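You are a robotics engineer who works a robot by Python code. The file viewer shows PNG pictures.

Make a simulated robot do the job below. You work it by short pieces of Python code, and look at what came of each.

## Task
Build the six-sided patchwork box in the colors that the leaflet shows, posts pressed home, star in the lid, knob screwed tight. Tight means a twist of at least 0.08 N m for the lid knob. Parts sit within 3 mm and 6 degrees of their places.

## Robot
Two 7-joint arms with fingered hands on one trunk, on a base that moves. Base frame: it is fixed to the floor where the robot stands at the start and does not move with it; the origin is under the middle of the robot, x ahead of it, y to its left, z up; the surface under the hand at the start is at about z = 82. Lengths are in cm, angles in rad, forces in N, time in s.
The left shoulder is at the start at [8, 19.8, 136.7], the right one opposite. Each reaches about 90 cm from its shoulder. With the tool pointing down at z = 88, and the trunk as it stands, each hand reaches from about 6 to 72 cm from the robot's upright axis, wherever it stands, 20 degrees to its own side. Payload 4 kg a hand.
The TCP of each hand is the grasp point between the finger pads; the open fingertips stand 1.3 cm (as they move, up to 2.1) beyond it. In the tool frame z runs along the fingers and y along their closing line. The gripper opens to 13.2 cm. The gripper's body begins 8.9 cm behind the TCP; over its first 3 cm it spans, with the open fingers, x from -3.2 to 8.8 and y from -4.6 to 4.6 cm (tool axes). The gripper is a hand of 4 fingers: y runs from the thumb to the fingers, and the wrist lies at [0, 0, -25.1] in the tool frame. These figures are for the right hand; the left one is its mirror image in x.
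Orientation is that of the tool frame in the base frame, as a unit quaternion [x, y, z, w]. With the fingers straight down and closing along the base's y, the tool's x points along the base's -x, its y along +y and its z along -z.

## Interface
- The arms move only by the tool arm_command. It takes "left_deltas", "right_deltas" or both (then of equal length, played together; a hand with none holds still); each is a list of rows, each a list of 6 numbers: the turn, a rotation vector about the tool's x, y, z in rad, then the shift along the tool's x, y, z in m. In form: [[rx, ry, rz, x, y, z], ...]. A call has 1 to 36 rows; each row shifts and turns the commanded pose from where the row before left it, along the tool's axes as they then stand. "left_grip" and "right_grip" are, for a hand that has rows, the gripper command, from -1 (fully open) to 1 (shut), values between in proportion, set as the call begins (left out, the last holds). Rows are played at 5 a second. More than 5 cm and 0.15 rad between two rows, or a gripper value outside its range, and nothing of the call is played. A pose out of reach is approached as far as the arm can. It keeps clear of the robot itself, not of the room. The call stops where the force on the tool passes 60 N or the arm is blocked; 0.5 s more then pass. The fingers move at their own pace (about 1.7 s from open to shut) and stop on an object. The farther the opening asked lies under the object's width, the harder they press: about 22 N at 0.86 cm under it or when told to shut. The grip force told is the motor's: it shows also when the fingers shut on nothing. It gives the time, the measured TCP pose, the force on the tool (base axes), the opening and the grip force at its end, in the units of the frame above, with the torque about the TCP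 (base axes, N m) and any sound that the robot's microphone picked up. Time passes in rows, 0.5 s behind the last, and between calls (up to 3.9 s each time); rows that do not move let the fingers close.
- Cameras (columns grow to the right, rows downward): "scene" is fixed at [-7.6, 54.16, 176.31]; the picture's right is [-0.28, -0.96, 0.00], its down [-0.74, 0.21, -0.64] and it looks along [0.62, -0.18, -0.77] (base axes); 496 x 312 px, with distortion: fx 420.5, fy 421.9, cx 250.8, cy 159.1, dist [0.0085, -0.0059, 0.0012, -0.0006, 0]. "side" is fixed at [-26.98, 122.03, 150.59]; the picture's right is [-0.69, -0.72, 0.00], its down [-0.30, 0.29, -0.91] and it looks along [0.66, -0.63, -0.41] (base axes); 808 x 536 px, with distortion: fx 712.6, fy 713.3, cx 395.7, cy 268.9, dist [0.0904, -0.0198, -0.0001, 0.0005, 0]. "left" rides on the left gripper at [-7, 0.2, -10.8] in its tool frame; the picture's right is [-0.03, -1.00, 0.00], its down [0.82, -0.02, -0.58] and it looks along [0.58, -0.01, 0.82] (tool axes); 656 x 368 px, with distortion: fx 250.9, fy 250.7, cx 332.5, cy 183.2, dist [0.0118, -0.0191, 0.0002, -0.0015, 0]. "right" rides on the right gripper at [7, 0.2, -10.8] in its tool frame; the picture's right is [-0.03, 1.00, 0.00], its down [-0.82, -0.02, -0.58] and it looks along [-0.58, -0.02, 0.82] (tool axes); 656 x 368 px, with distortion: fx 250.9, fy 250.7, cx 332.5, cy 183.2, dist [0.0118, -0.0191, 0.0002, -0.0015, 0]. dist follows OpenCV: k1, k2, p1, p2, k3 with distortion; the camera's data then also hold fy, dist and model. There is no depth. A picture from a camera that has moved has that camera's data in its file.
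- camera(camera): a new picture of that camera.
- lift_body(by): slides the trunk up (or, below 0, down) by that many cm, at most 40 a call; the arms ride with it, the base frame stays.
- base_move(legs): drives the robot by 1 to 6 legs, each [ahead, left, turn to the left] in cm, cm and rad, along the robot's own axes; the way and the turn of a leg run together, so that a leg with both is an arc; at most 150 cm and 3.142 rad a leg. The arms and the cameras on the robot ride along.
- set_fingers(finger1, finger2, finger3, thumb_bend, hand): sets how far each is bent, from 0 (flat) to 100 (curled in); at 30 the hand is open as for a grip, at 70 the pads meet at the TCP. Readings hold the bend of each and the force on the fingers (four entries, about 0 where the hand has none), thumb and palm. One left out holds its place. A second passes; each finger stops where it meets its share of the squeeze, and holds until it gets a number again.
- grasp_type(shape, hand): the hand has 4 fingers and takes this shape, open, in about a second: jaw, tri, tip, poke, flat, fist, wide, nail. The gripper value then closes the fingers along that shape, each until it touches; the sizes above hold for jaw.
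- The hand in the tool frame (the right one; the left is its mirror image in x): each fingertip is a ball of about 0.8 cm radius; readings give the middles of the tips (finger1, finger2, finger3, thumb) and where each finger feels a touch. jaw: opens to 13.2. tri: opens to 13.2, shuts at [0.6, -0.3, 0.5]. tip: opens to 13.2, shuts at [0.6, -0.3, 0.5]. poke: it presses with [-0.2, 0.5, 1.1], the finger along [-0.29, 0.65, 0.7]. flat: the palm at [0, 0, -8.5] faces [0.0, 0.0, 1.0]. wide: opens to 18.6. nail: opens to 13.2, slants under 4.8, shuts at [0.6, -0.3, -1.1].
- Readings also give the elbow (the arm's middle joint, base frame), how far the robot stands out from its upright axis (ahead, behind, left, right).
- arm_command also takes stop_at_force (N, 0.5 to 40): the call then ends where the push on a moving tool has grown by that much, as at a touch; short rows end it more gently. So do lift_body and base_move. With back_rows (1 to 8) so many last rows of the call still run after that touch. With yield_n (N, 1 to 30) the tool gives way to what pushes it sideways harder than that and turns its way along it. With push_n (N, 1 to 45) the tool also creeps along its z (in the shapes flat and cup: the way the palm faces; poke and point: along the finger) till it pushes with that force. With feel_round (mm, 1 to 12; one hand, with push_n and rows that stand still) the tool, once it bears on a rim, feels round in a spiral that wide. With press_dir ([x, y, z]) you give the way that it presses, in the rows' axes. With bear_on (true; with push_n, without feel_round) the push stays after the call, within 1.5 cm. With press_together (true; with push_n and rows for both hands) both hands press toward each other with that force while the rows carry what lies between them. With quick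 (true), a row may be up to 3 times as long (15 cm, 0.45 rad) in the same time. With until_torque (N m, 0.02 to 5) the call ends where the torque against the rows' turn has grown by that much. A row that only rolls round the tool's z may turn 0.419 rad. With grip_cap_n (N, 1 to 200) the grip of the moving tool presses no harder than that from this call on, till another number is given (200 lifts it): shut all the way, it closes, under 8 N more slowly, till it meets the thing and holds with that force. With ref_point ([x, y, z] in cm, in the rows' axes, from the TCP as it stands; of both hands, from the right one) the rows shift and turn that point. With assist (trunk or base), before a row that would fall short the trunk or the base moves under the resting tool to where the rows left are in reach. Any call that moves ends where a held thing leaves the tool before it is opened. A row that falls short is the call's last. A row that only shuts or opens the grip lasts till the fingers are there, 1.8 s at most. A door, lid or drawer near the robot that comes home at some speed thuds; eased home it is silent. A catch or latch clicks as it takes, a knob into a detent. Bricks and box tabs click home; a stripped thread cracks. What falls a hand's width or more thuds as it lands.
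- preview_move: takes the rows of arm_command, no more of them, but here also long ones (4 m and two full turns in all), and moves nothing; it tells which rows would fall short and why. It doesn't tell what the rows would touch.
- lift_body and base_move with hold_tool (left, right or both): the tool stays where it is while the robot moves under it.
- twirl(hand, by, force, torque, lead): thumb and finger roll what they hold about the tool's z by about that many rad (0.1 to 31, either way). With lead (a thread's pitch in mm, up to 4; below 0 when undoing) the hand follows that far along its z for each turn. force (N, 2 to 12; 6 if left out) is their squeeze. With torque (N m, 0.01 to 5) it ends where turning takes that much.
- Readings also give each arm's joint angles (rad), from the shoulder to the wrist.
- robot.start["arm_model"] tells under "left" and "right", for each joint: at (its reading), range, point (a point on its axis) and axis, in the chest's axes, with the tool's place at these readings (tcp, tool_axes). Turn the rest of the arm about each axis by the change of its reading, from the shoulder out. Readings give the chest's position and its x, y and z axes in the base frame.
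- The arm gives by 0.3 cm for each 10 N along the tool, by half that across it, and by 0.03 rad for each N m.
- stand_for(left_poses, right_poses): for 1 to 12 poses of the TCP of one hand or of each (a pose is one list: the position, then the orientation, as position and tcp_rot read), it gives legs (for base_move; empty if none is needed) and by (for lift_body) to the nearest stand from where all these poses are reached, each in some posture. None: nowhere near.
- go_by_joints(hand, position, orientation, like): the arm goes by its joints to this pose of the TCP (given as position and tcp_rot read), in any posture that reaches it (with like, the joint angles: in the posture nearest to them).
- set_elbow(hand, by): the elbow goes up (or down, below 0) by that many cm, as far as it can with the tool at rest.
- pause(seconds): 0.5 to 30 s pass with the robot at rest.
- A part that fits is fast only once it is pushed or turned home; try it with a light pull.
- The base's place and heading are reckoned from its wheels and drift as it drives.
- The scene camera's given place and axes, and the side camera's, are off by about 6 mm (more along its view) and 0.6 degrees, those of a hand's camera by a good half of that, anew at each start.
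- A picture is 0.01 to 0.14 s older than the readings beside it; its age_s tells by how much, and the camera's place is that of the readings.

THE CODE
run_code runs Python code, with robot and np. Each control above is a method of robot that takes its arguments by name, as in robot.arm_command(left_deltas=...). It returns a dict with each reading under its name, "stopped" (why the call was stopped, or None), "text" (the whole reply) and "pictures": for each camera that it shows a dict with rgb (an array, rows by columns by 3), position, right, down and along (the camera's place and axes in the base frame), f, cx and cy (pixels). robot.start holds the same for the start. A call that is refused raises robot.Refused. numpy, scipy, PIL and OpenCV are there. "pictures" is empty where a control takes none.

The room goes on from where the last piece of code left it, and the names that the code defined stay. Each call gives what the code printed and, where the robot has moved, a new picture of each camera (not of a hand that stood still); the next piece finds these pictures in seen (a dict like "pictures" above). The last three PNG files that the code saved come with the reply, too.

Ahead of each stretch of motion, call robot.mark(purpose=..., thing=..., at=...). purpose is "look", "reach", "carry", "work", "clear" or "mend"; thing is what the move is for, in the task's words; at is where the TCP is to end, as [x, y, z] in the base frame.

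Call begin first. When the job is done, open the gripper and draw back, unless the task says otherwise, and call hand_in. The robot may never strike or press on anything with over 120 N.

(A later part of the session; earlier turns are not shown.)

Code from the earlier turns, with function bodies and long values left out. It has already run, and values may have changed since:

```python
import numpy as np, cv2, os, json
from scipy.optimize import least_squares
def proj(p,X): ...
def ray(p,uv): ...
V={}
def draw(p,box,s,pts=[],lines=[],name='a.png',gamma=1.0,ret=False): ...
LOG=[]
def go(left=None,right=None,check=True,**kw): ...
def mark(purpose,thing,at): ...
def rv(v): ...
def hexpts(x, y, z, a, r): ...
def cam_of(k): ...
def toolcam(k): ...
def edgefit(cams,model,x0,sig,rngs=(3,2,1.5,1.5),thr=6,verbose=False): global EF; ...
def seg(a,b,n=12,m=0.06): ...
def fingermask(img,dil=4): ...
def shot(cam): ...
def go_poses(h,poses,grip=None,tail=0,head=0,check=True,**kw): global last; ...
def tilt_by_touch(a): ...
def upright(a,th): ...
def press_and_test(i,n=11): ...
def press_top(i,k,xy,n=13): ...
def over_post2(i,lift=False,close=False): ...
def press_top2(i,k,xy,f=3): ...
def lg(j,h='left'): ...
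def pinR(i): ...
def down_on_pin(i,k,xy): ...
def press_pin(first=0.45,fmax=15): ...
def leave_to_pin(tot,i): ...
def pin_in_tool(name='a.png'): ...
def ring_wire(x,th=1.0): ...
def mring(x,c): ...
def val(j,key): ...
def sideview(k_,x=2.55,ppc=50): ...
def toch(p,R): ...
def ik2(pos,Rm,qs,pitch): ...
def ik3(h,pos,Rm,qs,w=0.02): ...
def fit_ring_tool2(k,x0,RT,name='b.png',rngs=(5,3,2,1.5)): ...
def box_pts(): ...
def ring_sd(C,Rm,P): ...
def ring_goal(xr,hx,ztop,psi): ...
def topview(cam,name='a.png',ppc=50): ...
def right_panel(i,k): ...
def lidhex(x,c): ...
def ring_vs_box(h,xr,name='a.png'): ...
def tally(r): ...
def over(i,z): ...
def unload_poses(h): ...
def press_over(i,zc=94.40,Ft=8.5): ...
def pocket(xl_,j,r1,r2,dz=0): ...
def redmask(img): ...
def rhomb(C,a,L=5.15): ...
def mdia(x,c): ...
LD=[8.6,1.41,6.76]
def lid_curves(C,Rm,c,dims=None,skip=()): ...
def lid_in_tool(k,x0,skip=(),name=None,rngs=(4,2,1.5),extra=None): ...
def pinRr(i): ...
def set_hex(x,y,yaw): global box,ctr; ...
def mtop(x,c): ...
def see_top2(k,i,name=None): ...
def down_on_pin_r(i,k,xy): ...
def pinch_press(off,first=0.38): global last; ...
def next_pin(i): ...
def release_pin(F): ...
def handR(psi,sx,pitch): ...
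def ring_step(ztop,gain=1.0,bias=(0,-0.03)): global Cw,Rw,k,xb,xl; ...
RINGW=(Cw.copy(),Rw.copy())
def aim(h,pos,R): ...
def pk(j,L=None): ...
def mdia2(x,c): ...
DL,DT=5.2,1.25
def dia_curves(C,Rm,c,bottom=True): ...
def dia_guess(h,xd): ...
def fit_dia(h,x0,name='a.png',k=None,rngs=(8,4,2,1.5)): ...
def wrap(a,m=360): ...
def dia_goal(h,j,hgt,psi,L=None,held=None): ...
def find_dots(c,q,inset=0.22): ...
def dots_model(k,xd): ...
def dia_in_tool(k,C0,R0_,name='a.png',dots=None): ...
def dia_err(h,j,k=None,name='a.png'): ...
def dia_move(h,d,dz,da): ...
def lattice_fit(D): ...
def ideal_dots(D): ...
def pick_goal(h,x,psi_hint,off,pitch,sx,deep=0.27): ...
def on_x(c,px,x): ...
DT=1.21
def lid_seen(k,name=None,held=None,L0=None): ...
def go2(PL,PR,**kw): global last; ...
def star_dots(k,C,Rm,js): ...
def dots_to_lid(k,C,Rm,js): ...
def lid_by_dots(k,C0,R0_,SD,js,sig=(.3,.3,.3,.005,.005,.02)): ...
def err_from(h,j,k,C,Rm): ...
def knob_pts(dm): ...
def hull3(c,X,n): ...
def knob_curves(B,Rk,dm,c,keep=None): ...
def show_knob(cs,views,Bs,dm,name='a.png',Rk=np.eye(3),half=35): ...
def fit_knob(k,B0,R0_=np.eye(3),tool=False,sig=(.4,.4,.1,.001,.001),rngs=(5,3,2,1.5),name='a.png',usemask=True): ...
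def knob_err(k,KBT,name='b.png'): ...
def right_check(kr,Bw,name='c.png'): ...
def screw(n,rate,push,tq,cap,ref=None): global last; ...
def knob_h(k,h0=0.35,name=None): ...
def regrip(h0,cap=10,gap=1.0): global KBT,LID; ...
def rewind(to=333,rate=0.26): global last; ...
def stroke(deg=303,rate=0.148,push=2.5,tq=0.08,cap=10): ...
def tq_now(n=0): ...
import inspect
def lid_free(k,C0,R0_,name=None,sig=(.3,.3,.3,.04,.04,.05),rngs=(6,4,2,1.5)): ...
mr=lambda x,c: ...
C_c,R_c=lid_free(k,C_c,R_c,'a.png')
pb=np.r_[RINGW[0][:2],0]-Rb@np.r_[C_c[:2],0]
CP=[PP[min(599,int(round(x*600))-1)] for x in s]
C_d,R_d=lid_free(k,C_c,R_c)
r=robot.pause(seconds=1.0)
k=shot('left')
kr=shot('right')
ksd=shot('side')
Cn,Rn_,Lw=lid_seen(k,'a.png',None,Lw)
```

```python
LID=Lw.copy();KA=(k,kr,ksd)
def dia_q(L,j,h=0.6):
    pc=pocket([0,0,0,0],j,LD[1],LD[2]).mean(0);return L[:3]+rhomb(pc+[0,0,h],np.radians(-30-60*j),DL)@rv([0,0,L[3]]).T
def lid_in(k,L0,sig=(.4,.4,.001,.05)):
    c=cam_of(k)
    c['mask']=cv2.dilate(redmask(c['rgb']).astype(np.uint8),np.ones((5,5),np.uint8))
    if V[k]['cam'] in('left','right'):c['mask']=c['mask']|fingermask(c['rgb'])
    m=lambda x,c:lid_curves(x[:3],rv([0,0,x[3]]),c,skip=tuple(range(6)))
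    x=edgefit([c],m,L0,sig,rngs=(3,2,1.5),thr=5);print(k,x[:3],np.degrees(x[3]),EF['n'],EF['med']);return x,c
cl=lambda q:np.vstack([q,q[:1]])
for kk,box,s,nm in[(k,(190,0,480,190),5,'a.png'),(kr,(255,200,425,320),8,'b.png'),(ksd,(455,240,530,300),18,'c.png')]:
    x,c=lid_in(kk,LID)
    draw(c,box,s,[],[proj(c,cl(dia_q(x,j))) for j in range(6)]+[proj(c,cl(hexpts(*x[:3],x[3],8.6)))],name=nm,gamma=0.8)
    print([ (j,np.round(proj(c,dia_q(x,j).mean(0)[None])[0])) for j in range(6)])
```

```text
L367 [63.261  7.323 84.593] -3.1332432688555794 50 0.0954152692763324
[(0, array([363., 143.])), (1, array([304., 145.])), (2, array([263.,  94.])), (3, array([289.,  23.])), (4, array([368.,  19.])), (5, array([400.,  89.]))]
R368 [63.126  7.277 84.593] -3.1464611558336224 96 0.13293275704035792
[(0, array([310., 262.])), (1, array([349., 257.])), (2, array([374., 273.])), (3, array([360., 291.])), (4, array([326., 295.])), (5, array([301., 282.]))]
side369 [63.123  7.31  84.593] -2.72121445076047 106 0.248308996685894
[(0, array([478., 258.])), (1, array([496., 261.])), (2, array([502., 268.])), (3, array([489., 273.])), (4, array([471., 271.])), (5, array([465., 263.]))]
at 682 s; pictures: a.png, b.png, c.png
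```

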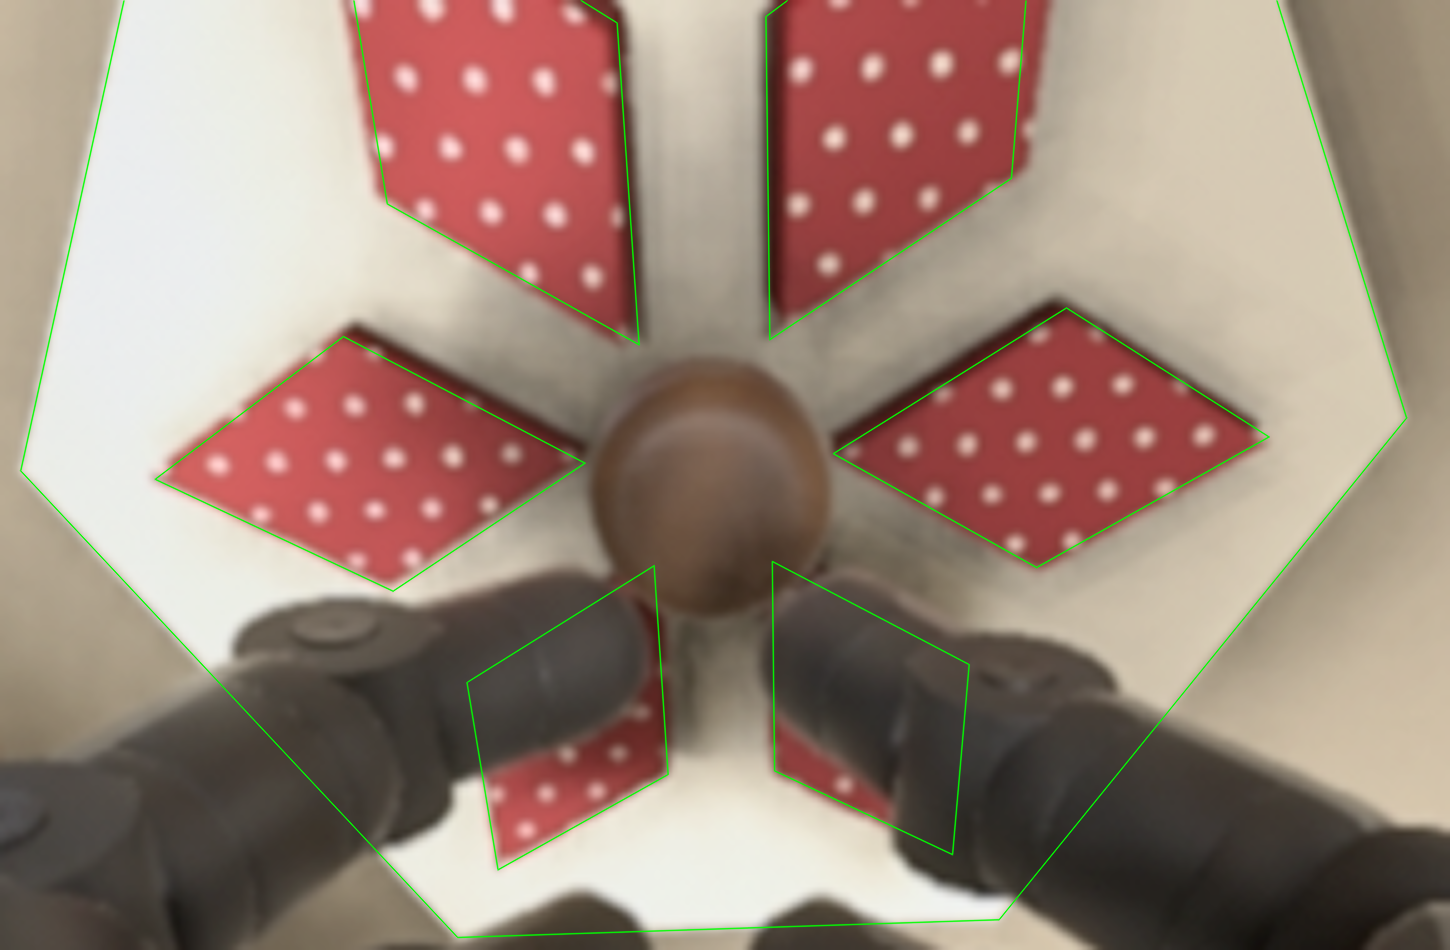

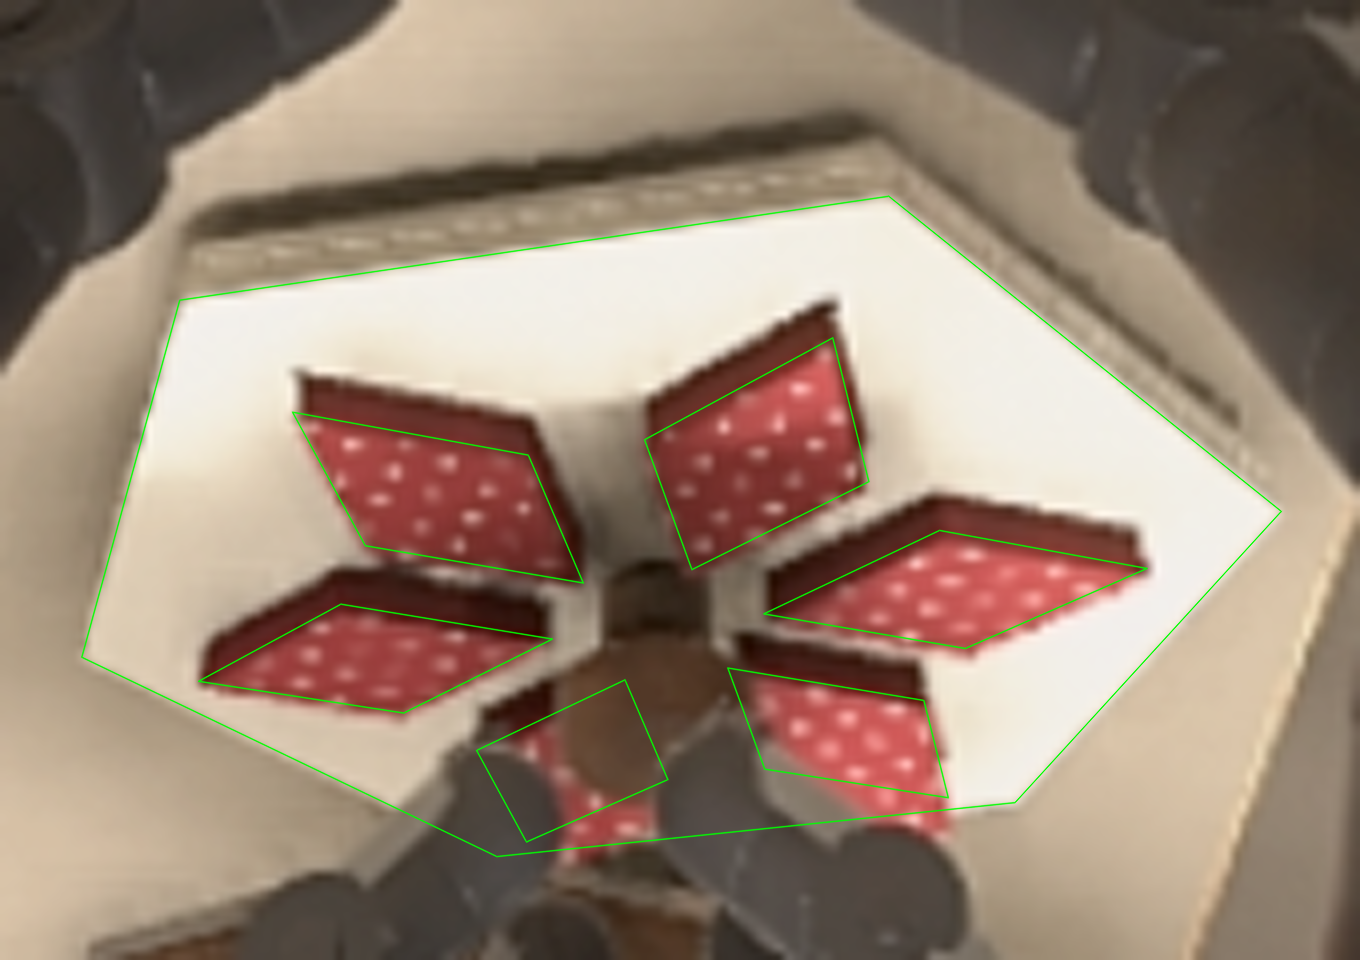

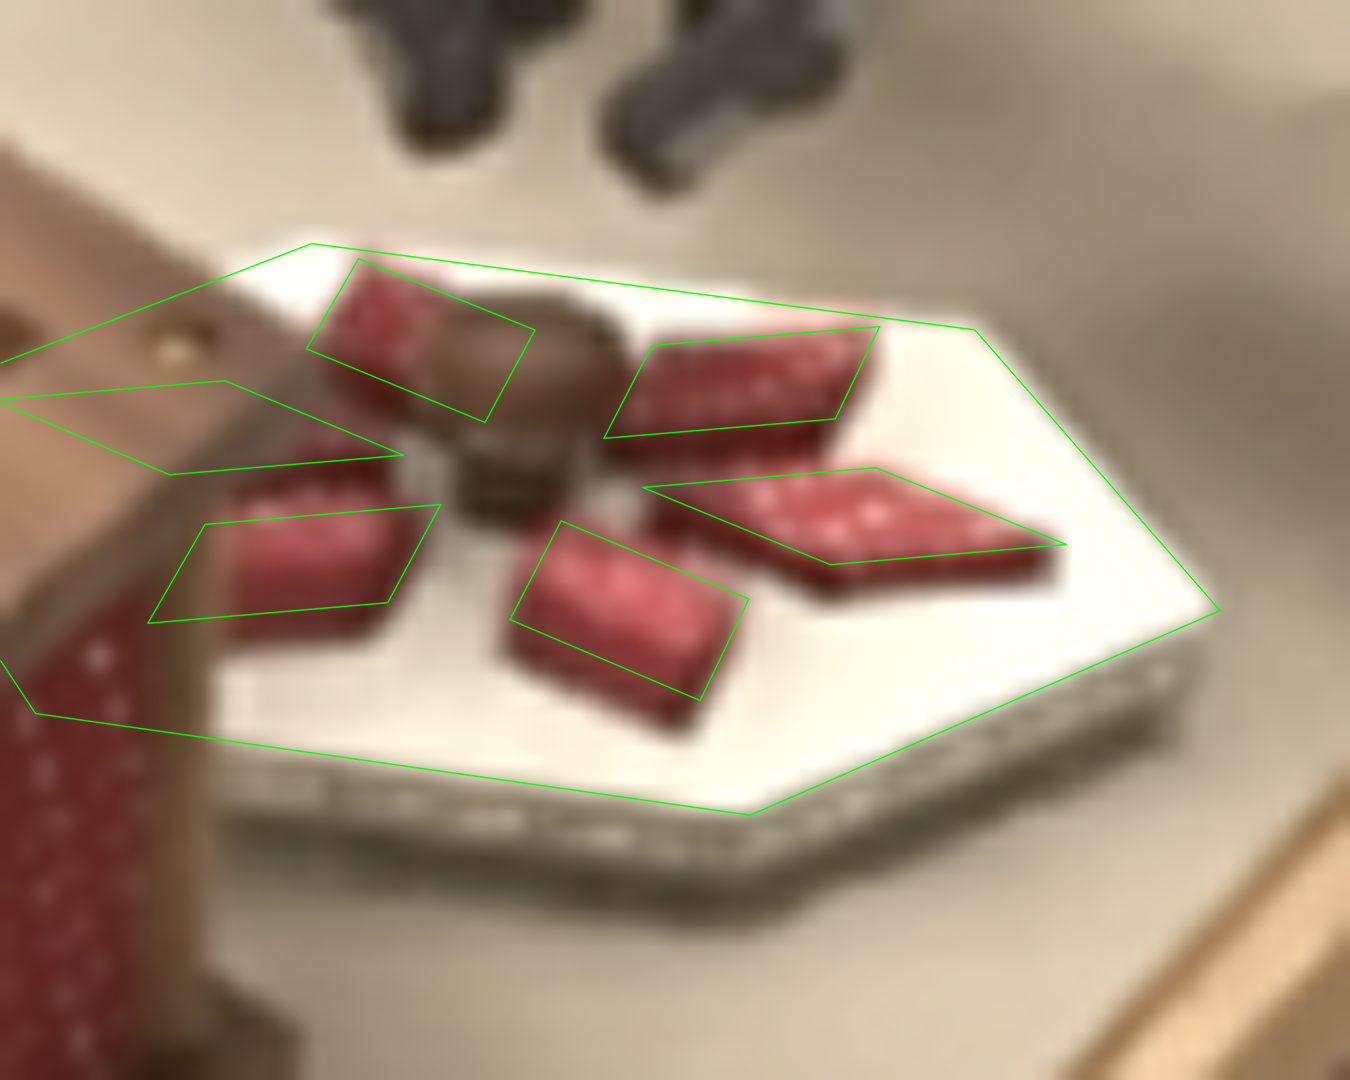

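```python
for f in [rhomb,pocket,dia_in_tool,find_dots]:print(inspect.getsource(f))
import types
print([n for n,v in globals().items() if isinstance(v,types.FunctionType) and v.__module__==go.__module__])
for j in range(283,304):
    L=LOG[j].split('\n');g=lambda p:next((l.split(':',1)[1].strip() for l in L if l.startswith(p)),'')
    print(j,g('time_s'),g('left_position'),'F',g('left_contact_force'),'gap',g('left_finger_gap'),g('left_shape'),'ff',g('left_finger forces'),'touch',g('left_touch'))
```

```text
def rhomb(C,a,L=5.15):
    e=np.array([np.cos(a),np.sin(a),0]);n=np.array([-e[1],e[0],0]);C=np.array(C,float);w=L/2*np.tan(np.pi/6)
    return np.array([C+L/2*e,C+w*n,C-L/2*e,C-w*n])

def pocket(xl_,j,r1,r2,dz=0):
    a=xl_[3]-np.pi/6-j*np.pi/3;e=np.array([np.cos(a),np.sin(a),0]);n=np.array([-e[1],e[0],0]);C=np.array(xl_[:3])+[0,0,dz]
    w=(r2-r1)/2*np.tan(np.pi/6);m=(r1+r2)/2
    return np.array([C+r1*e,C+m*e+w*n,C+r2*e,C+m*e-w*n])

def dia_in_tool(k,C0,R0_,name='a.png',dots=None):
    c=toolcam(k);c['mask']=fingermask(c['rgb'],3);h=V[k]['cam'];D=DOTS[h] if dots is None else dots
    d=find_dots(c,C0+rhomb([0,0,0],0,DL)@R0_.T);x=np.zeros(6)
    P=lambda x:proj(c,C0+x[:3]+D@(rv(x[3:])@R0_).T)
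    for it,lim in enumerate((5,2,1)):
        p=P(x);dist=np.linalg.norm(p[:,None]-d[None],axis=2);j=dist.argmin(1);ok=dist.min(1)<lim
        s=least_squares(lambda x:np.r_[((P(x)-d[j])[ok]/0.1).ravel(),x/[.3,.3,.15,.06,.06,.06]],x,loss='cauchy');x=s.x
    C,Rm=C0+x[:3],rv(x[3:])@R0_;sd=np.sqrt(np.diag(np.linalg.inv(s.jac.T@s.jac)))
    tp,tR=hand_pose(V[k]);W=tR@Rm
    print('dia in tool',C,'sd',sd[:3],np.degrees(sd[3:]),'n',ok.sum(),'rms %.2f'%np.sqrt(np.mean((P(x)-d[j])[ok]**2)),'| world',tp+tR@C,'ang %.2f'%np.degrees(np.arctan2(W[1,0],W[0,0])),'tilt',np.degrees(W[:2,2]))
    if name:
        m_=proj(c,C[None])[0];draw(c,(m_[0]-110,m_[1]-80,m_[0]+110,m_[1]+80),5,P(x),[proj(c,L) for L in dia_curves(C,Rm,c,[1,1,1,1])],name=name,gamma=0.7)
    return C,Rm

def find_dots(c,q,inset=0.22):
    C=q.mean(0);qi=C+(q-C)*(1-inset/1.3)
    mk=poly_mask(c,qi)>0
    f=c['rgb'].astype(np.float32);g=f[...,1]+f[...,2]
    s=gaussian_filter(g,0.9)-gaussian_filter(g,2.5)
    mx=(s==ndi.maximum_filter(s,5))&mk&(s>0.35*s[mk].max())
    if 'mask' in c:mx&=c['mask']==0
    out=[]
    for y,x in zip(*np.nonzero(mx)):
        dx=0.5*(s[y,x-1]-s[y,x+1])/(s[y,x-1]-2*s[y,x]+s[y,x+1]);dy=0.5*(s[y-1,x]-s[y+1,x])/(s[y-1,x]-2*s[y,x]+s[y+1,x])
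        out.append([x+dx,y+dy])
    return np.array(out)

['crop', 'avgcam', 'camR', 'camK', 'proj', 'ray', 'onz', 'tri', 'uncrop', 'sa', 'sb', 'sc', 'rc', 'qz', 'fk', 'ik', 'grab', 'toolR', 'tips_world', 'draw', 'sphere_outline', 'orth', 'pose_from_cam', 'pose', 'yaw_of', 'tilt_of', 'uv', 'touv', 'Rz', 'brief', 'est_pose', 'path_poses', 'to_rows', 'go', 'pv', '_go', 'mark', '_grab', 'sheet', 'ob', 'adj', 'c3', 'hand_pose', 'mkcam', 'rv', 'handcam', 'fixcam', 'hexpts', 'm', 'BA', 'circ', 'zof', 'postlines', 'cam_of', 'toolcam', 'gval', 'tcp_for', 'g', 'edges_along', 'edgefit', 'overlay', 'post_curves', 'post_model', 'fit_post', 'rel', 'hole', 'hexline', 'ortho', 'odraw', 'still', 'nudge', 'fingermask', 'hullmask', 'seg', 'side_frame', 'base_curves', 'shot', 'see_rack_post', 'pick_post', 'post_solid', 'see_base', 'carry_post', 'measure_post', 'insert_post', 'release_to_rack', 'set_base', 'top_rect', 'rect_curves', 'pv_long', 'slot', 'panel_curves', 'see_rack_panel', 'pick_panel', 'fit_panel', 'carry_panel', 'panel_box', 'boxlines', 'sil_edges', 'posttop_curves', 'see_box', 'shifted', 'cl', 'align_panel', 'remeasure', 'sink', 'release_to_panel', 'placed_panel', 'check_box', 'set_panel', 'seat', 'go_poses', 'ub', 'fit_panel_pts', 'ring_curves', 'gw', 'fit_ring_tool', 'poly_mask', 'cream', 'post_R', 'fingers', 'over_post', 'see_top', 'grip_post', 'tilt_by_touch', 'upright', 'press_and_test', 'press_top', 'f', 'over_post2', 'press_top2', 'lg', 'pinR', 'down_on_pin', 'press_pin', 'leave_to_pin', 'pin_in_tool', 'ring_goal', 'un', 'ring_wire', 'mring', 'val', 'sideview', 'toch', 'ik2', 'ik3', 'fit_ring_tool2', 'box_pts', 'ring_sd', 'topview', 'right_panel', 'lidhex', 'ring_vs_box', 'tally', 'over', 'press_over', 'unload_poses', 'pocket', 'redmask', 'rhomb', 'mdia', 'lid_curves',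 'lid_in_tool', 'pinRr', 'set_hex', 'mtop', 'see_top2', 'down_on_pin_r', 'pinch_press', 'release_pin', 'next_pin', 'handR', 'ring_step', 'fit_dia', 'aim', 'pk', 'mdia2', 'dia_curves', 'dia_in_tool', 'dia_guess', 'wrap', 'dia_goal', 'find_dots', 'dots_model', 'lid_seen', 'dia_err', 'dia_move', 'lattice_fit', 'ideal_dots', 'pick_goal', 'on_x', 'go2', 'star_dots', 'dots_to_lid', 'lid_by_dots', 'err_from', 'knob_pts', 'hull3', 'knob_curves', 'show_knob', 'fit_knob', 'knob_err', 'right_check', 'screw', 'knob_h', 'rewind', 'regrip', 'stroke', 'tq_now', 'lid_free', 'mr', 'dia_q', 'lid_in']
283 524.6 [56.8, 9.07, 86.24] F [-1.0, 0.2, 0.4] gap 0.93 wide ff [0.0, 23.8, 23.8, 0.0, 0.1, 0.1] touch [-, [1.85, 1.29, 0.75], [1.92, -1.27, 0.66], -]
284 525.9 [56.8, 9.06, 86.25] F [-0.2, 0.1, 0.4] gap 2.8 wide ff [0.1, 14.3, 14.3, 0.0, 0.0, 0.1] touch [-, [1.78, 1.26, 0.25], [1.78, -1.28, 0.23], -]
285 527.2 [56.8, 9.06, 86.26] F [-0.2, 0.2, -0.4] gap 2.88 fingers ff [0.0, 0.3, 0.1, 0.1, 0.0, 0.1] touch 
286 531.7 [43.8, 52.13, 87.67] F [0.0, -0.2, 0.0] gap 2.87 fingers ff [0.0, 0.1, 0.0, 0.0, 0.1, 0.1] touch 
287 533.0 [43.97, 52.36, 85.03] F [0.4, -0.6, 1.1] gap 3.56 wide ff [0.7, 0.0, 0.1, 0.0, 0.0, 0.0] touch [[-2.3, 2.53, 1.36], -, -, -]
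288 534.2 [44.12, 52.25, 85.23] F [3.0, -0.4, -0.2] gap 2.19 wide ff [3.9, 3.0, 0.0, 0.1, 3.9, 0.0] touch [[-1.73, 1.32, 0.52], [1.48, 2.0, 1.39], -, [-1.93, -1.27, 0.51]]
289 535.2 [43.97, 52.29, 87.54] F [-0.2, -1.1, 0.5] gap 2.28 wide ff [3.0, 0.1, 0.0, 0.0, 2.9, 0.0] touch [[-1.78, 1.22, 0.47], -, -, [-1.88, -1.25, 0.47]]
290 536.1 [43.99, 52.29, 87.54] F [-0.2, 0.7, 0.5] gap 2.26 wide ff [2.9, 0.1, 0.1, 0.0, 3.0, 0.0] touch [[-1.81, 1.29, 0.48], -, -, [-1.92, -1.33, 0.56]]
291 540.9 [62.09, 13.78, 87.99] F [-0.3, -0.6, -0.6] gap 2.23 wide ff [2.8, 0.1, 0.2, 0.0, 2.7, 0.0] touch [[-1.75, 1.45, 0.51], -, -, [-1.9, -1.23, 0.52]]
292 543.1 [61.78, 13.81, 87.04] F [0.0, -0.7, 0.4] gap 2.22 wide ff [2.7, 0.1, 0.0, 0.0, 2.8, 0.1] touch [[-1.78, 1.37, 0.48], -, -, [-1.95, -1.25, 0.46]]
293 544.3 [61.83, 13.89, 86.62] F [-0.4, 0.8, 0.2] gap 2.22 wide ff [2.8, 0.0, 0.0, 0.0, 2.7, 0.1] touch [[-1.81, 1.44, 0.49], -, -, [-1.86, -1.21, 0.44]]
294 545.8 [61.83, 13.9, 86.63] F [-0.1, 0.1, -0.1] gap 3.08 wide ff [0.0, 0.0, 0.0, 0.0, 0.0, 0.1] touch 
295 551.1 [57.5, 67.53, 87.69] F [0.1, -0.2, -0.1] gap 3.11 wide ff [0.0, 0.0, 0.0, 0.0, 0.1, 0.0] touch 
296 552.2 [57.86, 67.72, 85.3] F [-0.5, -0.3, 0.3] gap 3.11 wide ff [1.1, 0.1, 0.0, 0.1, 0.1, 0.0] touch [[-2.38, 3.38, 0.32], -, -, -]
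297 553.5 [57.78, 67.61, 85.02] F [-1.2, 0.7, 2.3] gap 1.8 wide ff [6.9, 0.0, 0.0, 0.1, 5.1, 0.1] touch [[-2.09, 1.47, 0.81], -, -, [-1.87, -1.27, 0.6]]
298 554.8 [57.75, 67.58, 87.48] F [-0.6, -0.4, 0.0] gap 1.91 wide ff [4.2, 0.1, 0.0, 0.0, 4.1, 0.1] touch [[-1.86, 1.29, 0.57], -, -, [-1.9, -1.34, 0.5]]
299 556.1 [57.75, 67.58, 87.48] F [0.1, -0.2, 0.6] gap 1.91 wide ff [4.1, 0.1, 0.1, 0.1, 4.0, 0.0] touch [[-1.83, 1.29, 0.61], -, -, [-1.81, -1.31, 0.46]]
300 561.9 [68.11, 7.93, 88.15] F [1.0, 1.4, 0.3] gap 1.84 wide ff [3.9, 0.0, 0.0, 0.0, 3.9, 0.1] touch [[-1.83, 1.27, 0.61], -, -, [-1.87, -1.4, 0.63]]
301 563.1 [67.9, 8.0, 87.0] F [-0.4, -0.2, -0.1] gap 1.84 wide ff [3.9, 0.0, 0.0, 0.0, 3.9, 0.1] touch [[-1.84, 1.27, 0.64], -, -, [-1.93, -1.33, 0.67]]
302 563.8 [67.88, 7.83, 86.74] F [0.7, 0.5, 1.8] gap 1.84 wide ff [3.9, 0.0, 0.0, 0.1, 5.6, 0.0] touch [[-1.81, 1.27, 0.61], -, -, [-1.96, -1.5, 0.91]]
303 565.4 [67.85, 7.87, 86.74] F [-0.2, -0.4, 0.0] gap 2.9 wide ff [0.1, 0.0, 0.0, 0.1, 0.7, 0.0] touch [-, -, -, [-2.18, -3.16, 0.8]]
at 682 s; pictures: none, as the robot has not moved
```

```python
def dia_nom(j):
    pc=pocket([0,0,0,0],j,LD[1],LD[2]).mean(0)+[0,0,0.6];return pc,rv([0,0,np.radians(-30-60*j)])
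# dots of each diamond in its own frame, from the picture before the fall
DJ={}
for j in (2,3,4,5):
    c,dd=star_dots('L361',C_d,R_d,[j]);pc,Rj=dia_nom(j);o=np.array(c['position'])
    Cj=C_d+R_d@pc;Wj=R_d@Rj;P=[]
    for px in dd:
        d_=ray(c,*px) if len(inspect.signature(ray).parameters)==3 else ray(c,px)
        d_=np.array(d_[1] if isinstance(d_,tuple) else d_).ravel()
        t=(Cj-o)@Wj[:,2]/(d_@Wj[:,2]);P.append((o+t*d_-Cj)@Wj)
    DJ[j]=np.array(P);print(j,len(P));print(np.round(DJ[j][:,:2],2).tolist())
```

```text
2 4
[[-0.68, -0.61], [0.73, -0.61], [0.03, -0.6], [1.79, 0.0]]
3 11
[[0.65, -0.63], [1.0, -0.01], [-0.04, -0.63], [0.3, -0.01], [0.66, 0.6], [-0.75, -0.64], [-0.4, -0.02], [-0.05, 0.6], [-1.11, -0.02], [-0.76, 0.6], [-1.81, -0.03]]
4 11
[[1.05, -0.06], [0.7, 0.55], [0.71, -0.68], [0.35, -0.06], [-0.01, 0.55], [-0.01, -0.68], [-0.36, -0.06], [-0.71, 0.54], [-0.71, -0.68], [-1.06, -0.07], [-1.77, -0.07]]
5 10
[[-0.62, 0.75], [0.09, 0.74], [1.15, 0.12], [-0.27, 0.13], [0.44, 0.13], [-1.68, 0.14], [-0.97, 0.14], [0.79, -0.49], [-0.62, -0.47], [0.08, -0.49]]
at 682 s; pictures: none, as the robot has not moved
```

```python
def lattice(D):
    # symmetric lattice through the dots, pitch 0.7075
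    o=D[np.argmin(np.hypot(D[:,0],D[:,1]))]
    G=np.array([[o[0]+0.7075*(i+0.5*(j%2)),o[1]+0.6127*j,0] for j in range(-3,4) for i in range(-5,6)])
    dd=np.linalg.norm(G[:,None,:2]-D[None,:,:2],axis=2);G[:,:2]+=(D[:,:2]-G[dd.argmin(0),:2]).mean(0)
    return G
def fit_in_lid(j,kl,others,x0,name=None,Ls=None):
    pc,Rj=dia_nom(j);G=lattice(DJ[j]);G[:,:2]-=DOFF[j];G=G[np.abs(G[:,0])/2.6+np.abs(G[:,1])/1.5<0.95]
    cams=[]
    for kk in [kl]+others:
        L,c=lid_in(kk,LID);c=cam_of(kk)
        if V[kk]['cam']!='side':c['mask']=fingermask(c['rgb'],3)
        c['L']=L;cams.append(c)
    def W(x,c):
        RL=rv([0,0,c['L'][3]]);return c['L'][:3]+RL@(pc+Rj@x[:3]),RL@Rj@rv(x[3:])
    c=cams[0];x=np.array(x0,float)
    C,Rm=W(x,c);c2=dict(c);c2['mask']=c['mask'].copy();c2['mask'][:3]=1
    d=find_dots(c2,C+rhomb([0,0,0],0,DL)@Rm.T,0.1)
    P=lambda x:proj(c,W(x,c)[0]+G@W(x,c)[1].T)
    for lim in(6,3,1):
        dist=np.linalg.norm(P(x)[None]-d[:,None],axis=2);jj=dist.argmin(1);ok=dist.min(1)<lim
        s=least_squares(lambda x:np.r_[((P(x)[jj]-d)[ok]/0.1).ravel(),(x-x0)/[.3,.3,.3,.2,.2,.1]],x,loss='cauchy');x=s.x
    sd=np.sqrt(np.diag(np.linalg.inv(s.jac.T@s.jac)))
    print(j,'shift along/side/up',x[:3],'rot',np.degrees(x[3:]),'n',ok.sum(),'rms %.2f'%np.sqrt(np.mean((P(x)[jj]-d)[ok]**2)),'sd',sd[:3],np.degrees(sd[3:]))
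    q0=rhomb([0,0,0],0,DL);print('  bottom corners (along,side,over lid top):',np.round(x[:3]+[0,0,0.6]+(q0-[0,0,DT])@rv(x[3:]).T,2).tolist())
    return x,[(c,W(x,c)) for c in cams]
# where the diamond's outline lay relative to its dots before the fall
DOFF={}
for j in(3,4):
    pc,Rj=dia_nom(j);c=toolcam('L361');c['mask']=fingermask(c['rgb'],3)
    mm=lambda x,c:[seg(q[i],q[(i+1)%4],14,0.1) for q in [C_d+(pc+(rhomb([x[0],x[1],0],x[2],DL))@Rj.T)@R_d.T] for i in range(4)]
    xx=edgefit([c],mm,[0,0,0],[.1,.1,.02],rngs=(2,1.5,1.2));print(j,xx,EF['n'],EF['med']);DOFF[j]=xx[:2]
res={}
for j in(3,4):res[j]=fit_in_lid(j,KA[0],list(KA[1:]),[0.0,0,0.3,0,-0.12,0])
for i,(box,s,nm) in enumerate([((230,0,430,110),7,'a.png'),((255,230,425,320),8,'b.png'),((455,250,515,290),22,'c.png')]):
    c=res[3][1][i][0];Ls=[]
    for j in(3,4):
        C,Rm=res[j][1][i][1];q0=rhomb([0,0,0],0,DL);Ls+=[proj(c,np.vstack([q,q[:1]])) for q in[C+q0@Rm.T]]
    draw(c,box,s,[],Ls,name=nm,gamma=0.7)
```

```text
3 [-0.089  0.067  0.054] 47 0.5469398342043619
4 [-0.039  0.078 -0.002] 41 0.2796285012216901
L367 [63.261  7.323 84.593] -3.1332432688555794 50 0.0954152692763324
R368 [63.126  7.277 84.593] -3.1464611558336224 96 0.13293275704035792
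side369 [63.123  7.31  84.593] -2.72121445076047 106 0.248308996685894
3 shift along/side/up [-0.019  0.064  0.188] rot [-10.626  -5.314  -2.405] n 12 rms 0.13 sd [0.002 0.006 0.043] [0.831 0.741 0.154]
  bottom corners (along,side,over lid top): [[2.67, -0.25, -0.15], [0.16, 1.31, -0.67], [-2.5, -0.08, -0.65], [0.01, -1.64, -0.12]]
L367 [63.261  7.323 84.593] -3.1332432688555794 50 0.0954152692763324
R368 [63.126  7.277 84.593] -3.1464611558336224 96 0.13293275704035792
side369 [63.123  7.31  84.593] -2.72121445076047 106 0.248308996685894
4 shift along/side/up [ 0.098 -0.096  0.187] rot [ 9.736 -6.327 -0.647] n 11 rms 0.07 sd [0.002 0.006 0.046] [0.837 0.837 0.158]
  bottom corners (along,side,over lid top): [[2.82, 0.05, -0.12], [0.23, 1.59, -0.14], [-2.35, 0.16, -0.68], [0.23, -1.37, -0.65]]
at 682 s; pictures: a.png, b.png, c.png
```

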